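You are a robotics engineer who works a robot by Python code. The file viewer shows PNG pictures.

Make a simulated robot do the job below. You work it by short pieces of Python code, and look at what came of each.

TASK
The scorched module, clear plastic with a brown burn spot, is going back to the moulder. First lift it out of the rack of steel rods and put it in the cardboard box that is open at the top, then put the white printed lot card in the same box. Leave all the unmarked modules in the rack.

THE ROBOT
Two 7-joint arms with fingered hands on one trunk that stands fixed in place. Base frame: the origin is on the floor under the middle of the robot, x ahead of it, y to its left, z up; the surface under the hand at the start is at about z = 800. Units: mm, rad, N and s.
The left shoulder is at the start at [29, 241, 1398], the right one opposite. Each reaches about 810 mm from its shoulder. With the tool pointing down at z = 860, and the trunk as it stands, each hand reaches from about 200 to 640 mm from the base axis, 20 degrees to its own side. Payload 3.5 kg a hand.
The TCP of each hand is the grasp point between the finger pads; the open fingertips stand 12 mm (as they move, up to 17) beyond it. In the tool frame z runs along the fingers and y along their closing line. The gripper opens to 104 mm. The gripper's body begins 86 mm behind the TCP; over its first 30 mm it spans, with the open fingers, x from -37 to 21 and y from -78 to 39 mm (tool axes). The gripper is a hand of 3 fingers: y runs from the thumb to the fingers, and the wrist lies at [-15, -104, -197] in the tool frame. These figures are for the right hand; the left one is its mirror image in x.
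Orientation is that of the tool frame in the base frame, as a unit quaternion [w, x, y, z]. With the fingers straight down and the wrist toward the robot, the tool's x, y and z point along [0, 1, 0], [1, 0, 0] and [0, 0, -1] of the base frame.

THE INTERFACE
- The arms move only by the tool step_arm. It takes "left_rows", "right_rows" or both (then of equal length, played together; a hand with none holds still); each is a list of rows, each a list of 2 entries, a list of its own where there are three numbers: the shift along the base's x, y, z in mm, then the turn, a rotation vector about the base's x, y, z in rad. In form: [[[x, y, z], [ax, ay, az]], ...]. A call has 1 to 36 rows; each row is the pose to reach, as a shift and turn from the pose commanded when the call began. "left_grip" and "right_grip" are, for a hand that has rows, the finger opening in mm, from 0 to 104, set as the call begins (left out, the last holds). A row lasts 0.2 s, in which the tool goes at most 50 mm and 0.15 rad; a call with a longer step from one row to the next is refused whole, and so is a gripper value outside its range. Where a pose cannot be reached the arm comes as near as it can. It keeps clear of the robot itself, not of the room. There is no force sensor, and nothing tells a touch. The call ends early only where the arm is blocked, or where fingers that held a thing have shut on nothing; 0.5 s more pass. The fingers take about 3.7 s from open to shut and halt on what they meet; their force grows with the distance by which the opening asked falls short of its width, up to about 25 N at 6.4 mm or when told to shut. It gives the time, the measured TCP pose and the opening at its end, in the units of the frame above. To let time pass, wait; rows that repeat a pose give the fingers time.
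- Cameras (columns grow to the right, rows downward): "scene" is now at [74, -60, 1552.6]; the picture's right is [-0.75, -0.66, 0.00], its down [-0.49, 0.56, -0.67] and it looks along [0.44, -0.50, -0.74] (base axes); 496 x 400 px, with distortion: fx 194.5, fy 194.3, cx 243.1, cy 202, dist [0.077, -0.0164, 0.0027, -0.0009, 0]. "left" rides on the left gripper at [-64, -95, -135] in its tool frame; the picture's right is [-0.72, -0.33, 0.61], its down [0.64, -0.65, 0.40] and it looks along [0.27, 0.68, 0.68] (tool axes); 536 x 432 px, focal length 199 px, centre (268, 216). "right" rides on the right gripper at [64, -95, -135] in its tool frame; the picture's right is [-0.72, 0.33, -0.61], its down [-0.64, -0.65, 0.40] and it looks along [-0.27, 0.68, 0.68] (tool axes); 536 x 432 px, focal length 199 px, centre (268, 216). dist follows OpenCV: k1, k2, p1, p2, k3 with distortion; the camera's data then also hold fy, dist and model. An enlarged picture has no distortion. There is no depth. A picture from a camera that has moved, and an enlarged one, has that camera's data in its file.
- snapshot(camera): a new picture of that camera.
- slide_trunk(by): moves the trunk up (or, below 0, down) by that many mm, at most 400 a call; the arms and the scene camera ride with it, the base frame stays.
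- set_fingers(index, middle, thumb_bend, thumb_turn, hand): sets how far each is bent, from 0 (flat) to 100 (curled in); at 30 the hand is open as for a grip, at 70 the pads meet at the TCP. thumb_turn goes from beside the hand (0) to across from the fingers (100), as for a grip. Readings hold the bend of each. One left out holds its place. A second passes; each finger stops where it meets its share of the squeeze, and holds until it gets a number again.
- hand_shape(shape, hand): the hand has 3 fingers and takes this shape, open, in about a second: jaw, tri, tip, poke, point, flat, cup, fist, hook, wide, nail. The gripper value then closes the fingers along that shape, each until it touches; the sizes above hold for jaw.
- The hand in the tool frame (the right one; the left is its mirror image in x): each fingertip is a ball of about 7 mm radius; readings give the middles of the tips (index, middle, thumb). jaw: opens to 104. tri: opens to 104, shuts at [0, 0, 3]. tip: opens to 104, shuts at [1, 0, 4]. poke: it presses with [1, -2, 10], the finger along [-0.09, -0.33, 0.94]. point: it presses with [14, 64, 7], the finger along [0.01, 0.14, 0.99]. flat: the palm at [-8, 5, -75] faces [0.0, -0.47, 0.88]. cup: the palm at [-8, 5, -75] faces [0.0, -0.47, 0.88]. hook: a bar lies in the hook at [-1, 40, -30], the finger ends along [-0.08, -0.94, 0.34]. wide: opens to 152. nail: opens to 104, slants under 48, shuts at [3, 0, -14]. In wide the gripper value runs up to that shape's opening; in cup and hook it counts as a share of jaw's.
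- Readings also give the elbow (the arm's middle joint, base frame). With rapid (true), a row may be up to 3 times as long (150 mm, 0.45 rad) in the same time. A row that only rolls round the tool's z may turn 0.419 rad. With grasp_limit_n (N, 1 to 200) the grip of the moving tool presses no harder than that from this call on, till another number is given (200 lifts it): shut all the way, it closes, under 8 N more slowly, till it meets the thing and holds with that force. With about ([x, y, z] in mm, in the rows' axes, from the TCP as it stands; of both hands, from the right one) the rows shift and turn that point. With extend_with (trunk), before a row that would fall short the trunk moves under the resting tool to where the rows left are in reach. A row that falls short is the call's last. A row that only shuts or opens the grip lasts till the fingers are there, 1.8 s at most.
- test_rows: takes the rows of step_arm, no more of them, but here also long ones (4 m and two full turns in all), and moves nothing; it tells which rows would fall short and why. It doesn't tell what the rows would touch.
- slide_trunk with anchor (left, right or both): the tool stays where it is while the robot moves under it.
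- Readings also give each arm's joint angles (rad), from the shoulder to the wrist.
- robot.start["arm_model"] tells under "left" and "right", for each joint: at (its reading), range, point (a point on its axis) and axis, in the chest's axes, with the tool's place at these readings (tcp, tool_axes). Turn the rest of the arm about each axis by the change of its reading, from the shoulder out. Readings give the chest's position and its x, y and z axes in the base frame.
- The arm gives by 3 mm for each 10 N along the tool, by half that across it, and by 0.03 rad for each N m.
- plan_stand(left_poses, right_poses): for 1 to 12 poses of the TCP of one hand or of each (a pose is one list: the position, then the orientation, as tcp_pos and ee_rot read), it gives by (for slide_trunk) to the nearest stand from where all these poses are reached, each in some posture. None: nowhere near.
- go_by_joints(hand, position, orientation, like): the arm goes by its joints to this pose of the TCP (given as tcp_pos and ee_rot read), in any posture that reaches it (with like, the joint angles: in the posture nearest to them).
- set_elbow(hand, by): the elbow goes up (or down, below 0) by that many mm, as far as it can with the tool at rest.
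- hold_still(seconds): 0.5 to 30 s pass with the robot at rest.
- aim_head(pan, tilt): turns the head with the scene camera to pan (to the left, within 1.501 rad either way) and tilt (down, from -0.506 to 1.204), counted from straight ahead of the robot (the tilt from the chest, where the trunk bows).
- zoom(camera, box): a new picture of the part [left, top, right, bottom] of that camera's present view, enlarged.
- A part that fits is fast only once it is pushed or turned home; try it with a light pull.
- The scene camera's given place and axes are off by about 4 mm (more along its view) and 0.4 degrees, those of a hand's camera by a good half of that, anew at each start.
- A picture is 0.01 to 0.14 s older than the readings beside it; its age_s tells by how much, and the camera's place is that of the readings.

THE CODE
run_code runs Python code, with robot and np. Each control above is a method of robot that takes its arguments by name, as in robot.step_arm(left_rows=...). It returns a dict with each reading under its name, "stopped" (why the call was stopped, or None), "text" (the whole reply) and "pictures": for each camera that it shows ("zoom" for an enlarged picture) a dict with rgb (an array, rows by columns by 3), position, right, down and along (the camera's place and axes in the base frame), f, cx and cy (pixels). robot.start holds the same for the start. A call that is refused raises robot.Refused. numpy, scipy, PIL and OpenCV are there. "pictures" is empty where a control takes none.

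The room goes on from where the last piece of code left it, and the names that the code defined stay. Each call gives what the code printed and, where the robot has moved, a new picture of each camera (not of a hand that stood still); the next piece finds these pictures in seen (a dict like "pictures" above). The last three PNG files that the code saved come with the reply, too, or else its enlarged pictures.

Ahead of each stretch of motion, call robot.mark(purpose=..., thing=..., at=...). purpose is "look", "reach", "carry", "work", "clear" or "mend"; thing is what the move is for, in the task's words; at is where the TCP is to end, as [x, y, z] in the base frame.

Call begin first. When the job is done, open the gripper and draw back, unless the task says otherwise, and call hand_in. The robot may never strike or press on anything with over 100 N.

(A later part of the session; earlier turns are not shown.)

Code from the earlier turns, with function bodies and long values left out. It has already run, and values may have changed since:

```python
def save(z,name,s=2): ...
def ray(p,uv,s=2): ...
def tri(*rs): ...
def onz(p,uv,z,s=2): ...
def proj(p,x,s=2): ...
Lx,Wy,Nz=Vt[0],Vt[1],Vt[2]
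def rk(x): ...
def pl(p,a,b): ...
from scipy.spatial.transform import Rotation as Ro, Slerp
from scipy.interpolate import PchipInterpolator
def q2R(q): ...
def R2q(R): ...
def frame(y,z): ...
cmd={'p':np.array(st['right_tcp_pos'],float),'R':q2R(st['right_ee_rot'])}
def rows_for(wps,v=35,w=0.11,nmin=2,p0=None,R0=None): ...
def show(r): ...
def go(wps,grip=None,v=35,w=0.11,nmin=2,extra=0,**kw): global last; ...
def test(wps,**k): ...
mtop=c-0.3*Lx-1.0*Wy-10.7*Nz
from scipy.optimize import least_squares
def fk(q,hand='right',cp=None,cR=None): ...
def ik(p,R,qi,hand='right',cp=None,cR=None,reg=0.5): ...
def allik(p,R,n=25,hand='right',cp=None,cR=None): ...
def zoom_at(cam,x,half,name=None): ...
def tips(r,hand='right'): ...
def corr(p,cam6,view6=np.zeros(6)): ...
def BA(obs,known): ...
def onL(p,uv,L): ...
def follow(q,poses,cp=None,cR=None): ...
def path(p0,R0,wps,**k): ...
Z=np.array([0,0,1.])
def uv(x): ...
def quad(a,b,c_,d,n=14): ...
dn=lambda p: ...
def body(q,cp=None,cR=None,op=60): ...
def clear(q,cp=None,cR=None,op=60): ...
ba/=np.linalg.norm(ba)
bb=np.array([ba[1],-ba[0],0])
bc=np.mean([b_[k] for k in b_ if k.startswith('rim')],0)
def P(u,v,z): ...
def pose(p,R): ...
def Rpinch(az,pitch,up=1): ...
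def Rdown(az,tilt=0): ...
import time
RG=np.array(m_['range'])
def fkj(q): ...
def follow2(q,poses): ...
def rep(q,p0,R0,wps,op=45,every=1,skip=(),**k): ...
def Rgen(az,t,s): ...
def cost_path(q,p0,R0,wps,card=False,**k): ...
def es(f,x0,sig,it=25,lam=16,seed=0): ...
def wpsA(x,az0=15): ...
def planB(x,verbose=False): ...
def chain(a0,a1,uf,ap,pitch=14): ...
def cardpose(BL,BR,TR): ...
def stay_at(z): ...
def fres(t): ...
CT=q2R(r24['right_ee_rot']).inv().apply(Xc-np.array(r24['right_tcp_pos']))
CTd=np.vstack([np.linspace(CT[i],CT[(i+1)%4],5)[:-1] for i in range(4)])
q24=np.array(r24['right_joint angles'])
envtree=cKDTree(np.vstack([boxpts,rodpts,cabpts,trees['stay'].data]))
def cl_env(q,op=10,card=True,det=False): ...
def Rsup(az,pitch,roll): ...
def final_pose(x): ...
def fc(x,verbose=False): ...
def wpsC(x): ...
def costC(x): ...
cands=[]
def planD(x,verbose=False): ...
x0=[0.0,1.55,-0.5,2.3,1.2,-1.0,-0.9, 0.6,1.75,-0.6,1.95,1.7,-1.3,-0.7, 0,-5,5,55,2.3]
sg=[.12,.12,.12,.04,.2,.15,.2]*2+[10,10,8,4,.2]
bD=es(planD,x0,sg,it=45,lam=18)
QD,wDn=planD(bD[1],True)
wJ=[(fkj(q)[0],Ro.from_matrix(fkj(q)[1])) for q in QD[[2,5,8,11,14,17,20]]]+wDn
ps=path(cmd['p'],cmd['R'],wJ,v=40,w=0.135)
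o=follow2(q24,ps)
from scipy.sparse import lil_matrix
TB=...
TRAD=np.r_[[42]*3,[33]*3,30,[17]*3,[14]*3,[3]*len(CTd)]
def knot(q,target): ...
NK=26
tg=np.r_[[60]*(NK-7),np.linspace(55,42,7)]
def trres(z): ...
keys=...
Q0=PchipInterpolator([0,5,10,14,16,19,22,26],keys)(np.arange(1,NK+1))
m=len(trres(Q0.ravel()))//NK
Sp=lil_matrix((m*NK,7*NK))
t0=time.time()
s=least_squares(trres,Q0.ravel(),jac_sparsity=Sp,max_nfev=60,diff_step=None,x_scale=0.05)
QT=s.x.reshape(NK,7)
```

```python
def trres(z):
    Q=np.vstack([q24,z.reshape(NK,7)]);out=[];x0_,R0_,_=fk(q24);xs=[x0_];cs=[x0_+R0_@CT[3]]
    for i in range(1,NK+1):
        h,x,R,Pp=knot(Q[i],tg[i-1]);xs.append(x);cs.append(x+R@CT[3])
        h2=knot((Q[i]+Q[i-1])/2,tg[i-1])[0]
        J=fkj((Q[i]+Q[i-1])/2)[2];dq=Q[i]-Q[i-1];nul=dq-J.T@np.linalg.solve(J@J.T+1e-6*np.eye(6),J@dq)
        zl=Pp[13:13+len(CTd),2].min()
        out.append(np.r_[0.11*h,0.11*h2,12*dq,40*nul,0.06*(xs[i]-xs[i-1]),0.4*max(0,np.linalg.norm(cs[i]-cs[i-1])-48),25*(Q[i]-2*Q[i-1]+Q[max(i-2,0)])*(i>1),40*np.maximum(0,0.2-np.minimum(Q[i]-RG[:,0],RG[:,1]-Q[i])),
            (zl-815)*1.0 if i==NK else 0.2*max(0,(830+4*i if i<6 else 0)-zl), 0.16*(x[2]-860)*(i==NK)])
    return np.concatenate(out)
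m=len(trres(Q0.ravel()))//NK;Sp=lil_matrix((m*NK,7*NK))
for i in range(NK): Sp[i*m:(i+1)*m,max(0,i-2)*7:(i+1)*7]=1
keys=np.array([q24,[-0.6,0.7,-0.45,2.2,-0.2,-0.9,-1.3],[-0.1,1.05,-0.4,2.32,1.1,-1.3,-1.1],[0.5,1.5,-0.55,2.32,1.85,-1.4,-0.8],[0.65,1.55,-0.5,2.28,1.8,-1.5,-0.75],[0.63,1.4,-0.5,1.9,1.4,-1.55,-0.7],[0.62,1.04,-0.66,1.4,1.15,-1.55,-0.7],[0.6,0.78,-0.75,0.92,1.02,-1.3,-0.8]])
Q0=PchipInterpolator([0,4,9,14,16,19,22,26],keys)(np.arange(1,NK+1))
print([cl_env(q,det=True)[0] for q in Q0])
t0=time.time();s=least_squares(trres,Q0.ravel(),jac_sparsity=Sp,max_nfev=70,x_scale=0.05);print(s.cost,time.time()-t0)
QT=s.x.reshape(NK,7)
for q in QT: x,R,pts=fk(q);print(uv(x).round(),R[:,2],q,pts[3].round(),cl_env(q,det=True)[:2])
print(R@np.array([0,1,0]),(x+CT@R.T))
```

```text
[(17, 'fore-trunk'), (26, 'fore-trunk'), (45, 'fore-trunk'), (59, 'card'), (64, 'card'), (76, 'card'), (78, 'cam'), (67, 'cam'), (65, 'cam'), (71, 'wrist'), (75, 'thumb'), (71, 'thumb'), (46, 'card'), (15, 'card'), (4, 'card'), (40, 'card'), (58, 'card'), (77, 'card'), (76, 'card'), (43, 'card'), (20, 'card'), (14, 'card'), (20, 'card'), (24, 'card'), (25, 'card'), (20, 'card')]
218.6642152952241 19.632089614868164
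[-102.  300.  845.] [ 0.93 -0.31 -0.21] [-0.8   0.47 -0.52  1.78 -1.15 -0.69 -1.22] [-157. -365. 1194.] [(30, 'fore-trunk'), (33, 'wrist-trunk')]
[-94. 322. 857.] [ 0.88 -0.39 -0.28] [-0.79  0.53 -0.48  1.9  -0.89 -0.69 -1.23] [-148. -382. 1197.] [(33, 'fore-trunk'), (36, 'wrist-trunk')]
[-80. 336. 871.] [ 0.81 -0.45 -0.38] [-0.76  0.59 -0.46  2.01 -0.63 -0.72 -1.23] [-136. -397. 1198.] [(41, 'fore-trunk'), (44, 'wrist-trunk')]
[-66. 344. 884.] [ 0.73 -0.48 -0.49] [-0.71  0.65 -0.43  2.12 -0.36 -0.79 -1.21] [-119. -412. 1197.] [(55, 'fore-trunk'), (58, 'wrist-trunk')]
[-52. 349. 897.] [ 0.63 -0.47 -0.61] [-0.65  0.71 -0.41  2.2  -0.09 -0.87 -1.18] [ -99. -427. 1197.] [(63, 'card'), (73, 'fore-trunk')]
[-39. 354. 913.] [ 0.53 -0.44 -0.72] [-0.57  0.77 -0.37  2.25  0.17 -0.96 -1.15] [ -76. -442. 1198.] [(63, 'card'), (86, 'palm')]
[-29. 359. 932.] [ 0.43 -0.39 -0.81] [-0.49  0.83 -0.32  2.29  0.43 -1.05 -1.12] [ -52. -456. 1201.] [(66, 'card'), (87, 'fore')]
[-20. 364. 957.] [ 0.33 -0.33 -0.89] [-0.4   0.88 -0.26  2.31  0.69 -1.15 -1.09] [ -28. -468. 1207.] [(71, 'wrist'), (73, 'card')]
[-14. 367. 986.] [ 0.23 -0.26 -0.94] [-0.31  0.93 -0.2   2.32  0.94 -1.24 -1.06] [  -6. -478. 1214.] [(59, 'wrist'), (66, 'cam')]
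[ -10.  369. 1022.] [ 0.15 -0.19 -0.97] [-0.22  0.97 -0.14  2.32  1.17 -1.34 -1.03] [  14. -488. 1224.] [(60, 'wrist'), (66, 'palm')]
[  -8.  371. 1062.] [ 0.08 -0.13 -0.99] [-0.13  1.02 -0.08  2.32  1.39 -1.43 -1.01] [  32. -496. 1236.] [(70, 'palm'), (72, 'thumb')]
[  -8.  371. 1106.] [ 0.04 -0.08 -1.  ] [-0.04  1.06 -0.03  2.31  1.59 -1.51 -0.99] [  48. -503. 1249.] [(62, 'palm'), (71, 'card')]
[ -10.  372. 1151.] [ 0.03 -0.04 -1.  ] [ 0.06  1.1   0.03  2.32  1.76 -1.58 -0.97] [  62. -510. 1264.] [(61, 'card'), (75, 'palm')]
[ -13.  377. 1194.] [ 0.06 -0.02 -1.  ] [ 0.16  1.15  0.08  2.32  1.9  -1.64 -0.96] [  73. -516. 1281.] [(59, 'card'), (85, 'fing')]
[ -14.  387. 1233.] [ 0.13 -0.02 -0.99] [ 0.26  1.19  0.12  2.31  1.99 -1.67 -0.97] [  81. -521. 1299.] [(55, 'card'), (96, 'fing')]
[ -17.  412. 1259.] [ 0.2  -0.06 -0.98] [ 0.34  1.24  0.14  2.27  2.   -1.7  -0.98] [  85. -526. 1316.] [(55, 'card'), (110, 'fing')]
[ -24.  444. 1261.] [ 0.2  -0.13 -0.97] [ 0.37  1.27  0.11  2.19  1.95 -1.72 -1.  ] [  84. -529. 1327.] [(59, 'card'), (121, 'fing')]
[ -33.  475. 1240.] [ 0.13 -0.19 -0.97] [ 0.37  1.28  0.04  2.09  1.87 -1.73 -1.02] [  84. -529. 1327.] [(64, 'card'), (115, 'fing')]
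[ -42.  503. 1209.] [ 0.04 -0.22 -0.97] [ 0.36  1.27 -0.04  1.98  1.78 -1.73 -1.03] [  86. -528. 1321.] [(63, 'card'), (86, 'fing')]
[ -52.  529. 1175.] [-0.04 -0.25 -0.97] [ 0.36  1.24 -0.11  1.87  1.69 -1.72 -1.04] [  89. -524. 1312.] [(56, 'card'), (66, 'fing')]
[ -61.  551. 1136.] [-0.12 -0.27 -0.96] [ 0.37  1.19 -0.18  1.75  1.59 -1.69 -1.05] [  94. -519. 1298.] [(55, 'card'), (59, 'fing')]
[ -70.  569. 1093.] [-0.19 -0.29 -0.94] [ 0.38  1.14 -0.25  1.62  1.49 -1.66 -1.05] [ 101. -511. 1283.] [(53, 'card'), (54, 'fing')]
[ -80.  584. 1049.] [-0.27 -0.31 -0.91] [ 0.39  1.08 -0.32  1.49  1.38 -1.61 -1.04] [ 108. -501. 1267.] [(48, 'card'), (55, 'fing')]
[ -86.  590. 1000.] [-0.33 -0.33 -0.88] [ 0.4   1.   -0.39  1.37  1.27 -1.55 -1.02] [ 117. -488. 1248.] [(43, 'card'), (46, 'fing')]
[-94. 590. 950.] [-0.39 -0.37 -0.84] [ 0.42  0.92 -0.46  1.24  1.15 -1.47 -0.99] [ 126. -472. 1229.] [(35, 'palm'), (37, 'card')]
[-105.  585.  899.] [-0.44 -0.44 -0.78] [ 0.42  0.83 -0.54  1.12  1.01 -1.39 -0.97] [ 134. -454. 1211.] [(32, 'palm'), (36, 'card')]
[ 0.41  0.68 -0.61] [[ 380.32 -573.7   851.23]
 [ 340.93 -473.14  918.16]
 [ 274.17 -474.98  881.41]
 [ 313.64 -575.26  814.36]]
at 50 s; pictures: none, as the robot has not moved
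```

```python
WT=[(fk(q)[0],Ro.from_matrix(fk(q)[1])) for q in QT]
wJ=WT[:21]
ps=path(cmd['p'],cmd['R'],wJ,v=38,w=0.14);o=follow2(q24,ps);print(len(ps),max(e for q,e in o),[cl_env(q,det=True)[0] for q,e in o])
ok=len(ps)<=36
if ok:
    t=robot.test_rows(right_rows=rows_for(wJ,v=38,w=0.14))['text'];print(t)
    t2=robot.test_rows(right_rows=rows_for(WT,v=50,w=0.2))['text'];print(t2)
    if 'short' not in t and 'short' not in t2:
        r25=go(wJ,v=38,w=0.14)
        F25=zoom_at('right',cmd['p'],150,'a.png')
        G25=zoom_at('scene',bc+Z*1100,75,'b.png')
```

```text
27 0.19368369309022726 [(30, 'fore-trunk'), (30, 'fore-trunk'), (32, 'fore-trunk'), (33, 'fore-trunk'), (39, 'fore-trunk'), (47, 'fore-trunk'), (55, 'fore-trunk'), (63, 'card'), (63, 'card'), (64, 'card'), (67, 'card'), (69, 'wrist'), (58, 'wrist'), (61, 'wrist'), (70, 'palm'), (62, 'palm'), (63, 'card'), (62, 'card'), (56, 'card'), (54, 'card'), (53, 'card'), (62, 'card'), (66, 'card'), (62, 'card'), (55, 'card'), (54, 'card'), (55, 'card')]
every row is in reach
right fingertips at the last pose, as now bent (base frame): [[341.0, -428.0, 1131.0], [358.0, -432.0, 1130.0], [345.0, -441.0, 1135.0]]
every row is in reach
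right fingertips at the last pose, as now bent (base frame): [[335.0, -483.0, 894.0], [348.0, -493.0, 892.0], [335.0, -495.0, 902.0]]
t 56.0 stopped None tcp [348.3, -431.9, 1136.0] rot [-0.047, 0.099, 0.984, -0.141] open 0.1 
 tips [[5.9, 4.6, 3.6], [-10.8, 5.7, 4.8], [0.1, -7.8, 3.1]] bend [70.0, 70.0, 70.0, 100.0] 
 q [0.386, 1.215, -0.222, 1.745, 1.611, -1.667, -1.051] elbow [93.8, -520.5, 1303.7] chest [8.1, 1.3, 1399.9]
 err [1.59 0.99 0.22] [0. 0. 0.]
at 56 s; pictures: scene, right, a.png, b.png
```

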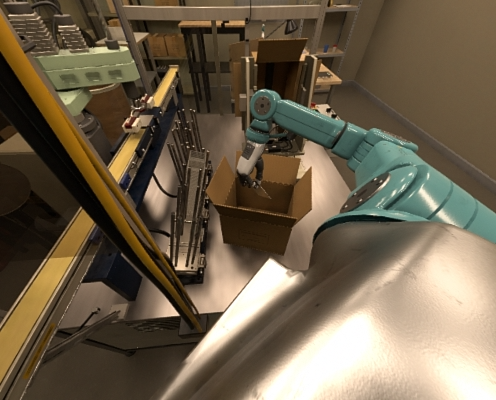

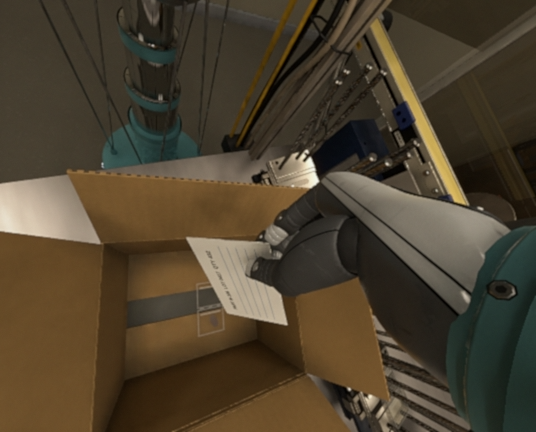

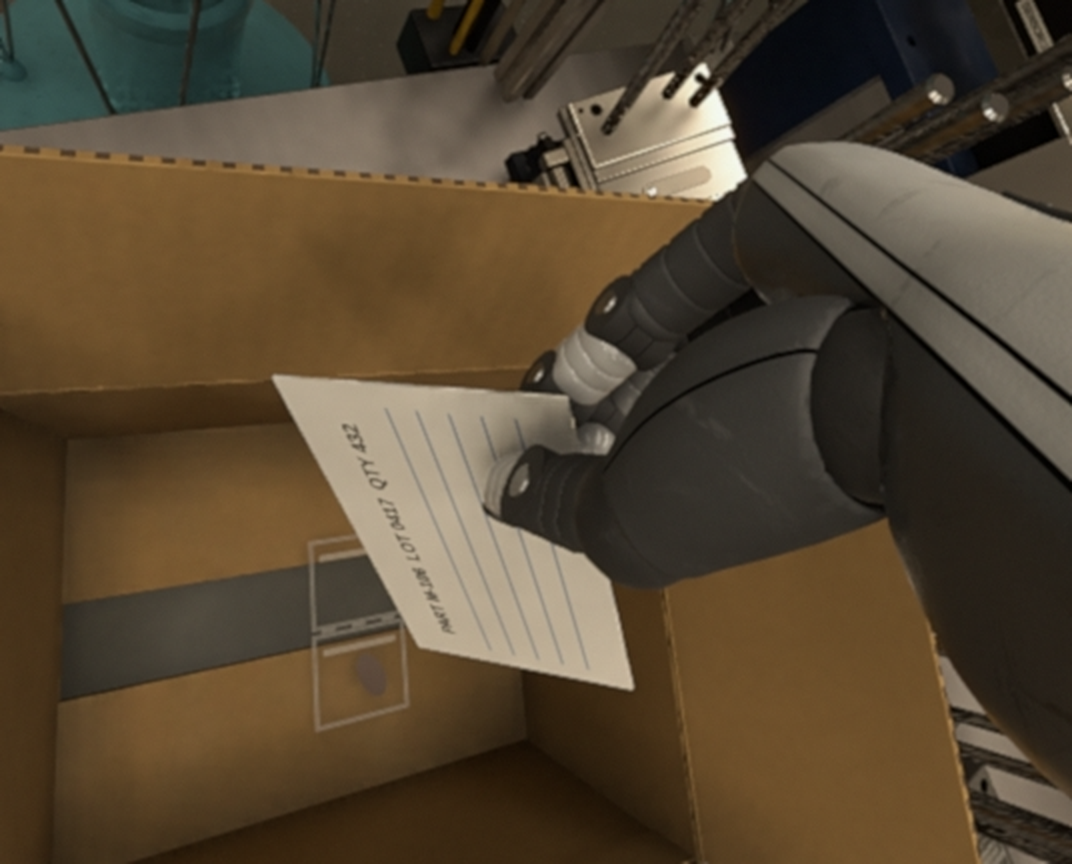

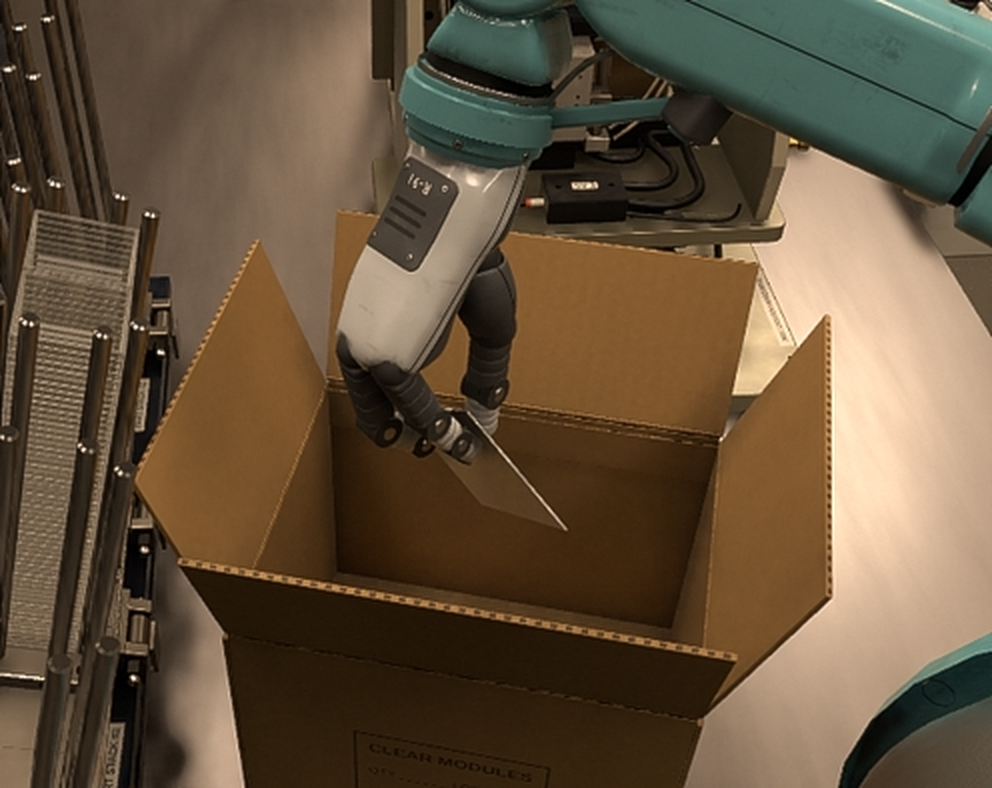

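```python
q25=np.array(r25['right_joint angles'])
wE=WT[21:-1]+[(WT[-1][0]-7*Z+4*bb,WT[-1][1])]
ps=path(cmd['p'],cmd['R'],wE,v=28,w=0.1);o=follow2(q25,ps);cs=[cl_env(q,det=True)[0] for q,e in o];print(cs,cl_env(o[-1][0],op=55,det=True))
if min(cs)[0]>22:
    robot.mark(purpose='carry',thing='lot card',at=wE[-1][0].tolist())
    r26=go(wE,v=28,w=0.1)
    save(robot.snapshot(camera='right')['pictures']['right'],'a.png')
    if not r26['stopped']:
        robot.mark(purpose='clear',thing='lot card',at=(WT[19][0]+Z*30).tolist())
        r27=robot.step_arm(right_rows=[[[0,0,0],[0,0,0]]],right_grip=48);show(r27);last=r27
        G27=zoom_at('scene',bc+Z*1050,65,'b.png')
```

```text
[(55, 'card'), (54, 'card'), (53, 'card'), (51, 'card'), (46, 'card'), (42, 'card'), (41, 'card'), (38, 'palm'), (35, 'palm'), (35, 'card'), (33, 'card'), (32, 'card')] [(32, 'card'), (35, 'palm'), (38, 'cam')]
t 58.9 stopped None tcp [341.6, -491.5, 894.5] rot [-0.153, 0.274, 0.903, -0.295] open 0.1 
 tips [[5.9, 4.6, 3.6], [-10.8, 5.7, 4.8], [0.1, -7.8, 3.1]] bend [70.0, 70.0, 70.0, 100.0] 
 q [0.443, 0.829, -0.569, 1.08, 1.023, -1.365, -0.983] elbow [138.5, -451.1, 1209.3] chest [8.0, 1.4, 1399.9]
 err [0.53 0.11 2.18] [-0.01 -0.    0.01]
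t 60.6 stopped None tcp [341.6, -491.7, 894.7] rot [-0.153, 0.274, 0.903, -0.295] open 46.4 
 tips [[5.7, 31.0, 2.6], [-11.0, 30.9, 4.0], [-0.3, -32.0, 2.2]] bend [51.0, 51.0, 52.0, 100.0] 
 q [0.443, 0.831, -0.567, 1.082, 1.023, -1.365, -0.983] elbow [136.7, -452.9, 1211.8] chest [8.0, 1.3, 1399.9]
at 61 s; pictures: scene, right, a.png, b.png
```

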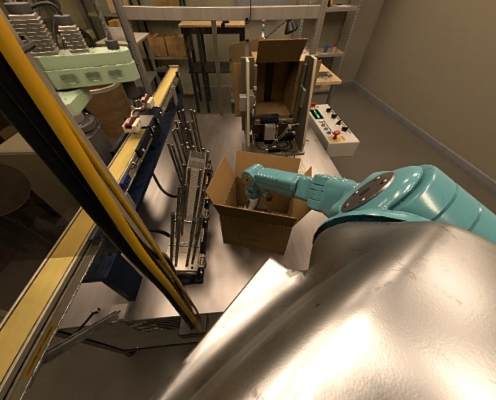

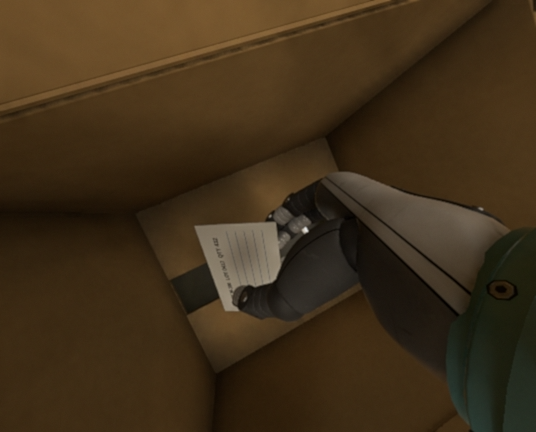

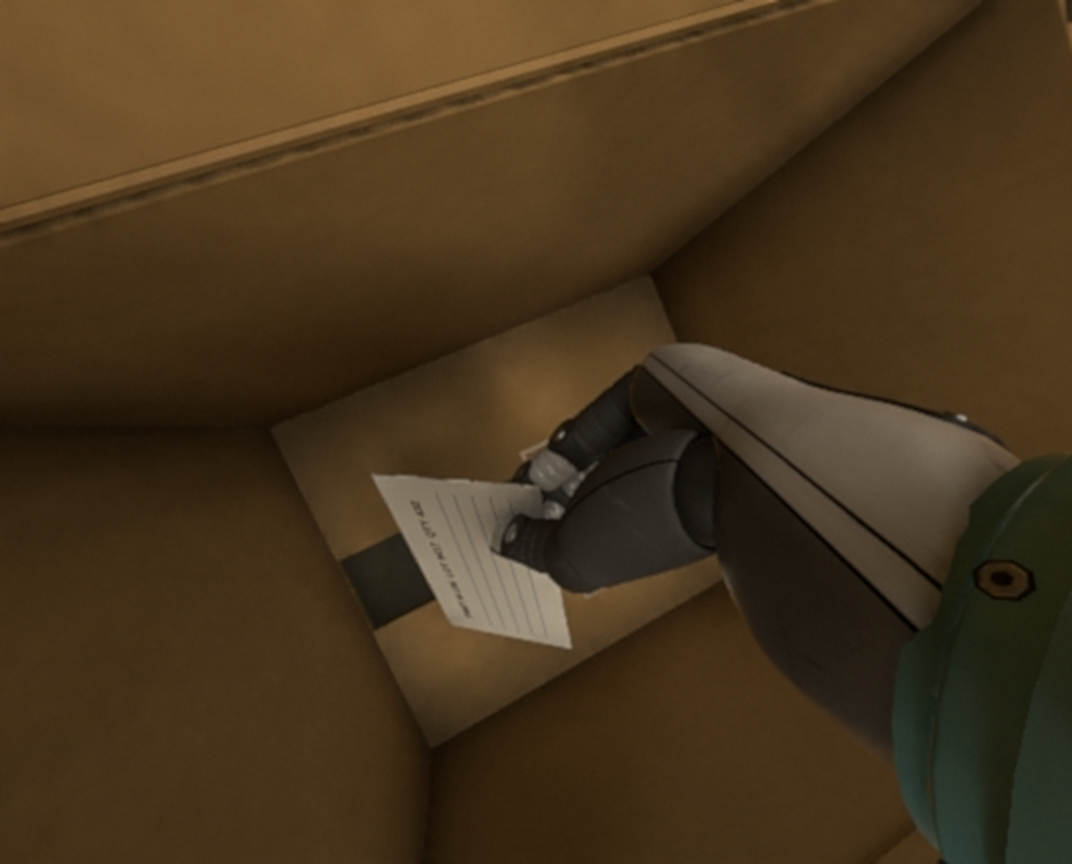

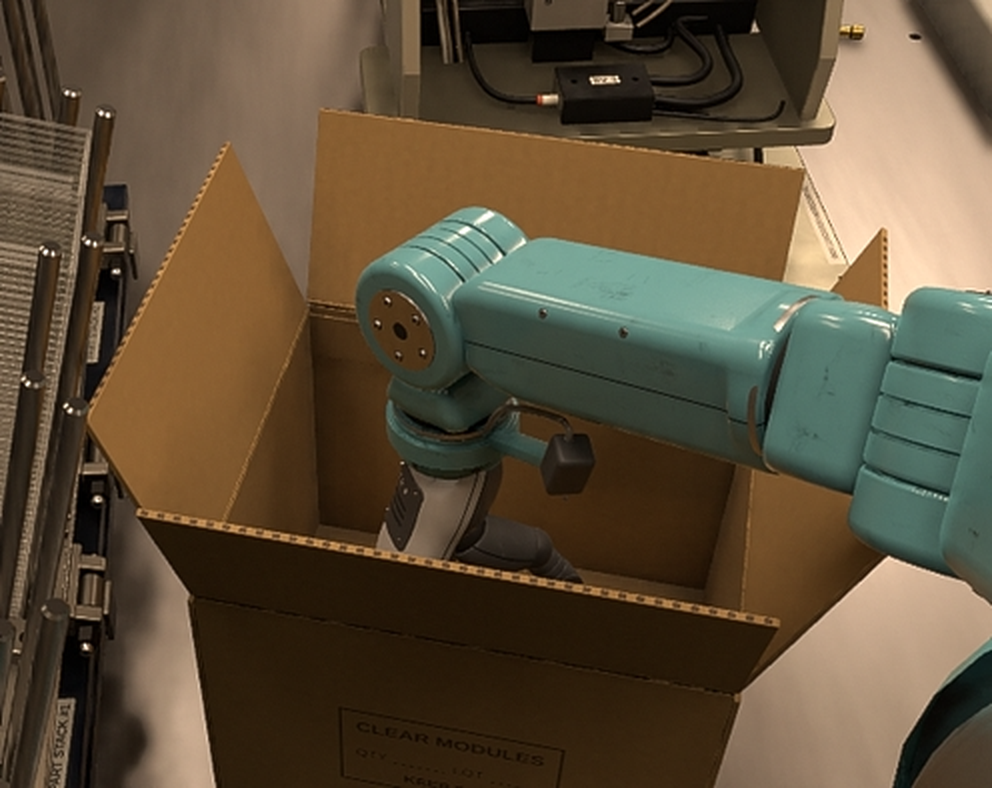

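```python
q27=np.array(r27['right_joint angles'])
p0_=cmd['p'].copy();Rq=cmd['R']
wO=[(p0_+35*ba+3*bb+25*Z,Rq),(p0_+48*ba+10*bb+100*Z,Rq),(p0_+40*ba+15*bb+330*Z,WT[21][1])]
ps=path(p0_,Rq,wO,v=30,w=0.1);o=follow2(q27,ps);cs=[clear(q,op=75)[0] for q,e in o];print(cs)
t=robot.test_rows(right_rows=rows_for(wO,v=30,w=0.1))['text'];print(t)
if min(cs)[0]>20 and 'short' not in t:
    robot.mark(purpose='clear',thing='lot card',at=wO[-1][0].tolist())
    r28=go(wO,grip=72,v=30,w=0.1)
    zoom_at('right',bc+Z*805,75,'a.png')
    zoom_at('scene',bc+Z*1050,65,'b.png')
    zoom_at('scene',mtop-60*Nz,45,'c.png')
```

```text
[(37, 'palm', 'box'), (28, 'palm', 'box'), (19, 'palm', 'box'), (13, 'palm', 'box'), (20, 'palm', 'box'), (32, 'palm', 'box'), (44, 'palm', 'box'), (57, 'palm', 'box'), (69, 'palm', 'rods'), (72, 'palm', 'rods'), (84, 'palm', 'rods'), (98, 'fing', 'rods'), (107, 'fing', 'rods'), (112, 'fing', 'rods')]
every row is in reach
right fingertips at the last pose, as now bent (base frame): [[385.0, -457.0, 1209.0], [401.0, -462.0, 1207.0], [374.0, -516.0, 1230.0]]
at 61 s; pictures: scene
```

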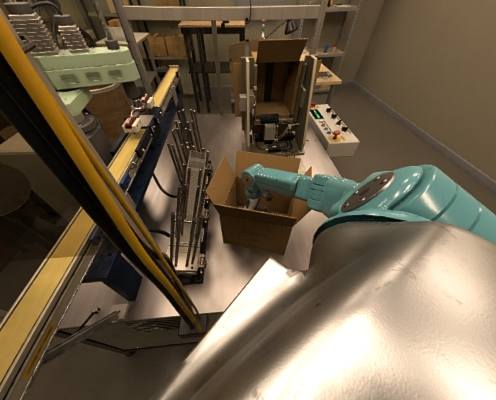

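```python
wO=[(p0_+22*ba+3*bb+22*Z,Rq),(p0_+30*ba+12*bb+100*Z,WT[23][1]),(p0_+30*ba+20*bb+330*Z,WT[21][1])]
ps=path(p0_,Rq,wO,v=30,w=0.1);o=follow2(q27,ps);cs=[clear(q,op=72)[0] for q,e in o];print(cs)
t=robot.test_rows(right_rows=rows_for(wO,v=30,w=0.1))['text'];print(t)
if min(cs)[0]>20 and 'short' not in t:
    robot.mark(purpose='clear',thing='lot card',at=wO[-1][0].tolist())
    r28=go(wO,grip=72,v=30,w=0.1)
    zoom_at('right',bc+Z*805,75,'a.png')
    zoom_at('scene',bc+Z*1050,65,'b.png')
    zoom_at('scene',mtop-60*Nz,45,'c.png')
```

```text
[(37, 'palm', 'box'), (37, 'palm', 'box'), (35, 'palm', 'box'), (39, 'palm', 'box'), (52, 'palm', 'box'), (62, 'palm', 'box'), (72, 'fing', 'box'), (82, 'fing', 'box'), (90, 'palm', 'rods'), (93, 'palm', 'rods'), (102, 'fing', 'rods'), (112, 'fing', 'rods'), (120, 'fing', 'rods'), (124, 'fing', 'rods')]
every row is in reach
right fingertips at the last pose, as now bent (base frame): [[379.0, -466.0, 1209.0], [395.0, -472.0, 1207.0], [368.0, -525.0, 1230.0]]
t 64.0 stopped None tcp [375.2, -495.7, 1222.1] rot [-0.078, 0.147, 0.973, -0.16] open 73.6 
 tips [[6.0, 43.0, 4.1], [-10.6, 43.2, 3.8], [0.0, -44.1, 2.6]] bend [42.0, 42.0, 42.0, 99.0] 
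 q [0.983, 1.23, -0.583, 1.415, 1.639, -1.901, -1.084] elbow [138.7, -519.1, 1350.0] chest [9.6, -0.3, 1397.6]
 err [-1.77 -0.73 -0.22] [-0.  0. -0.]
at 64 s; pictures: scene, right, a.png, b.png, c.png
```

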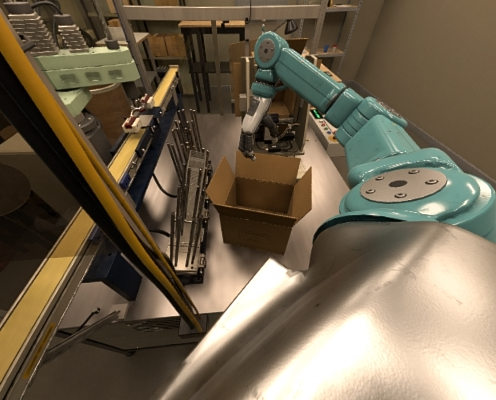

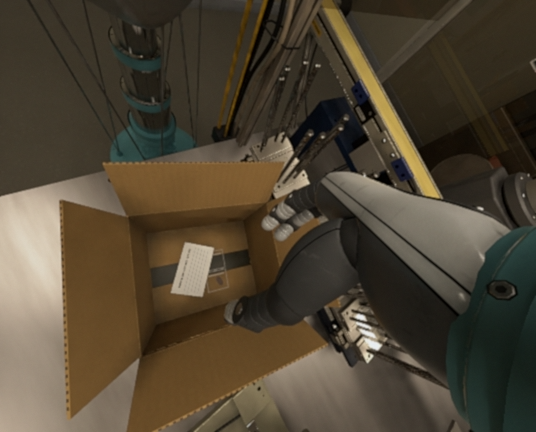

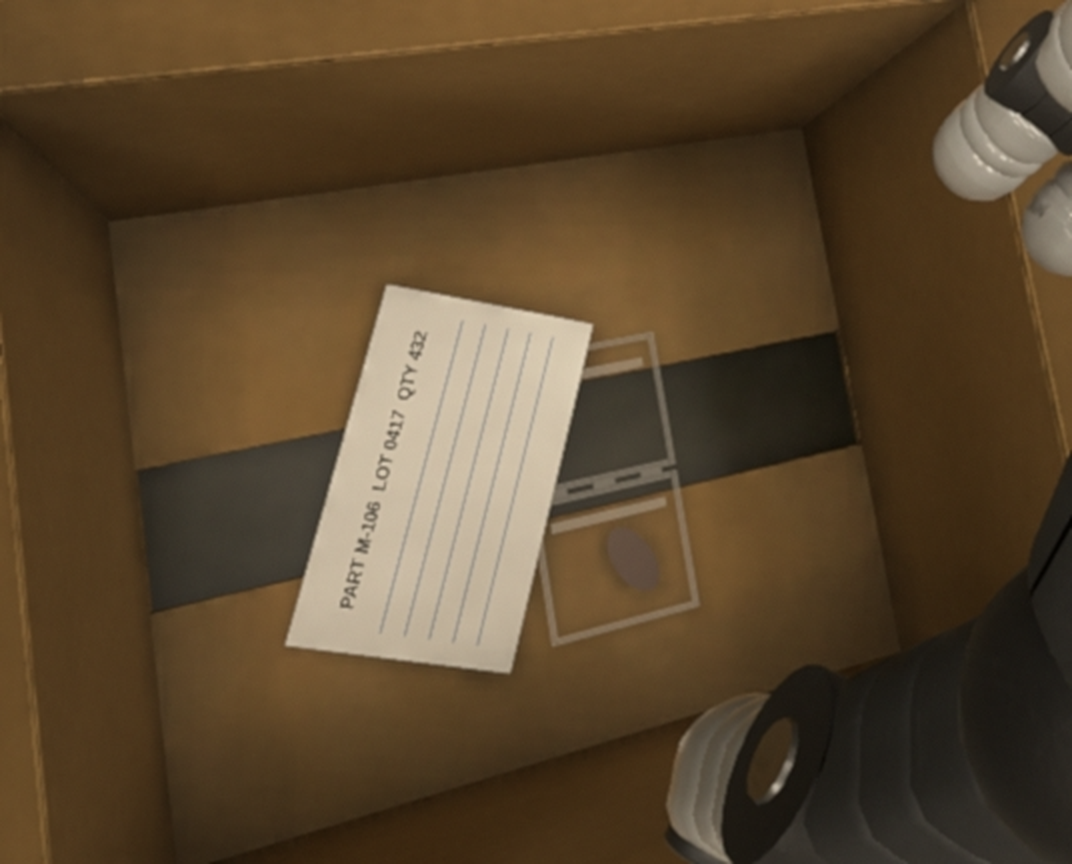

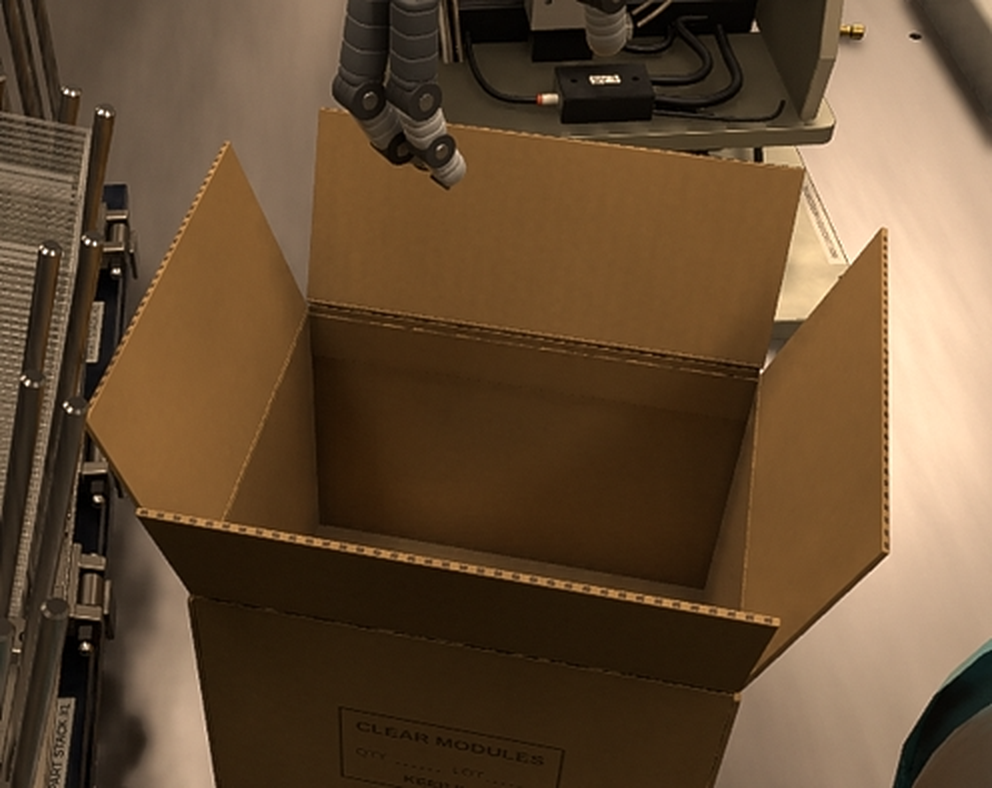

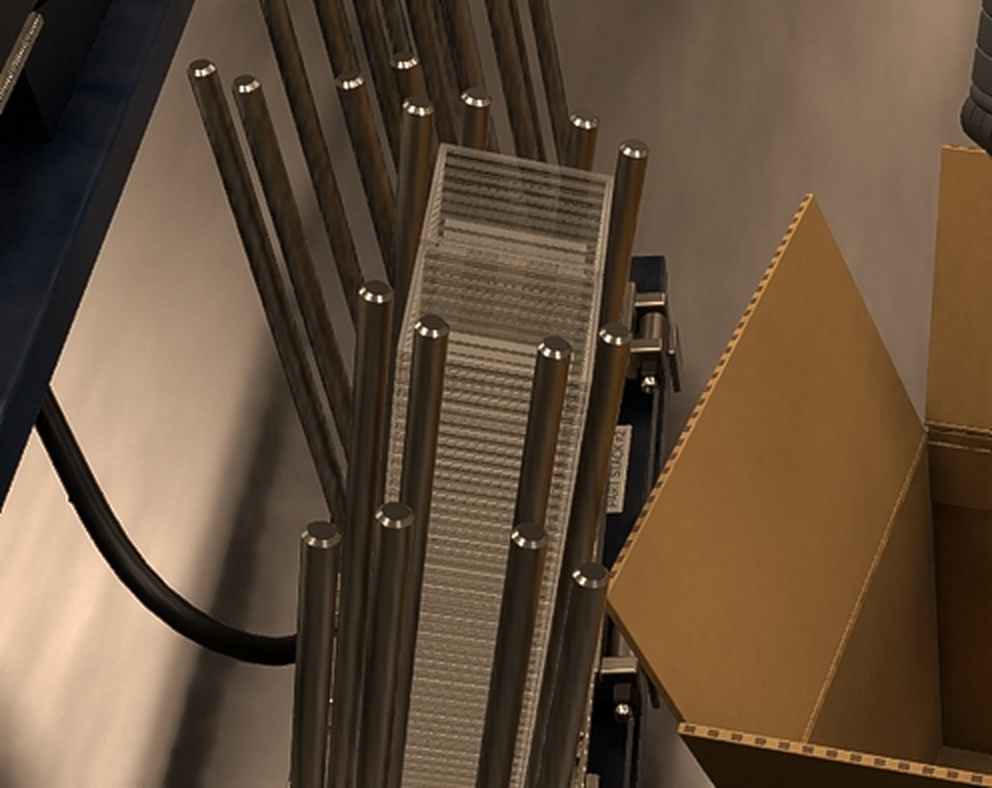

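Request:
hand_in()

```text
Handed in.
```

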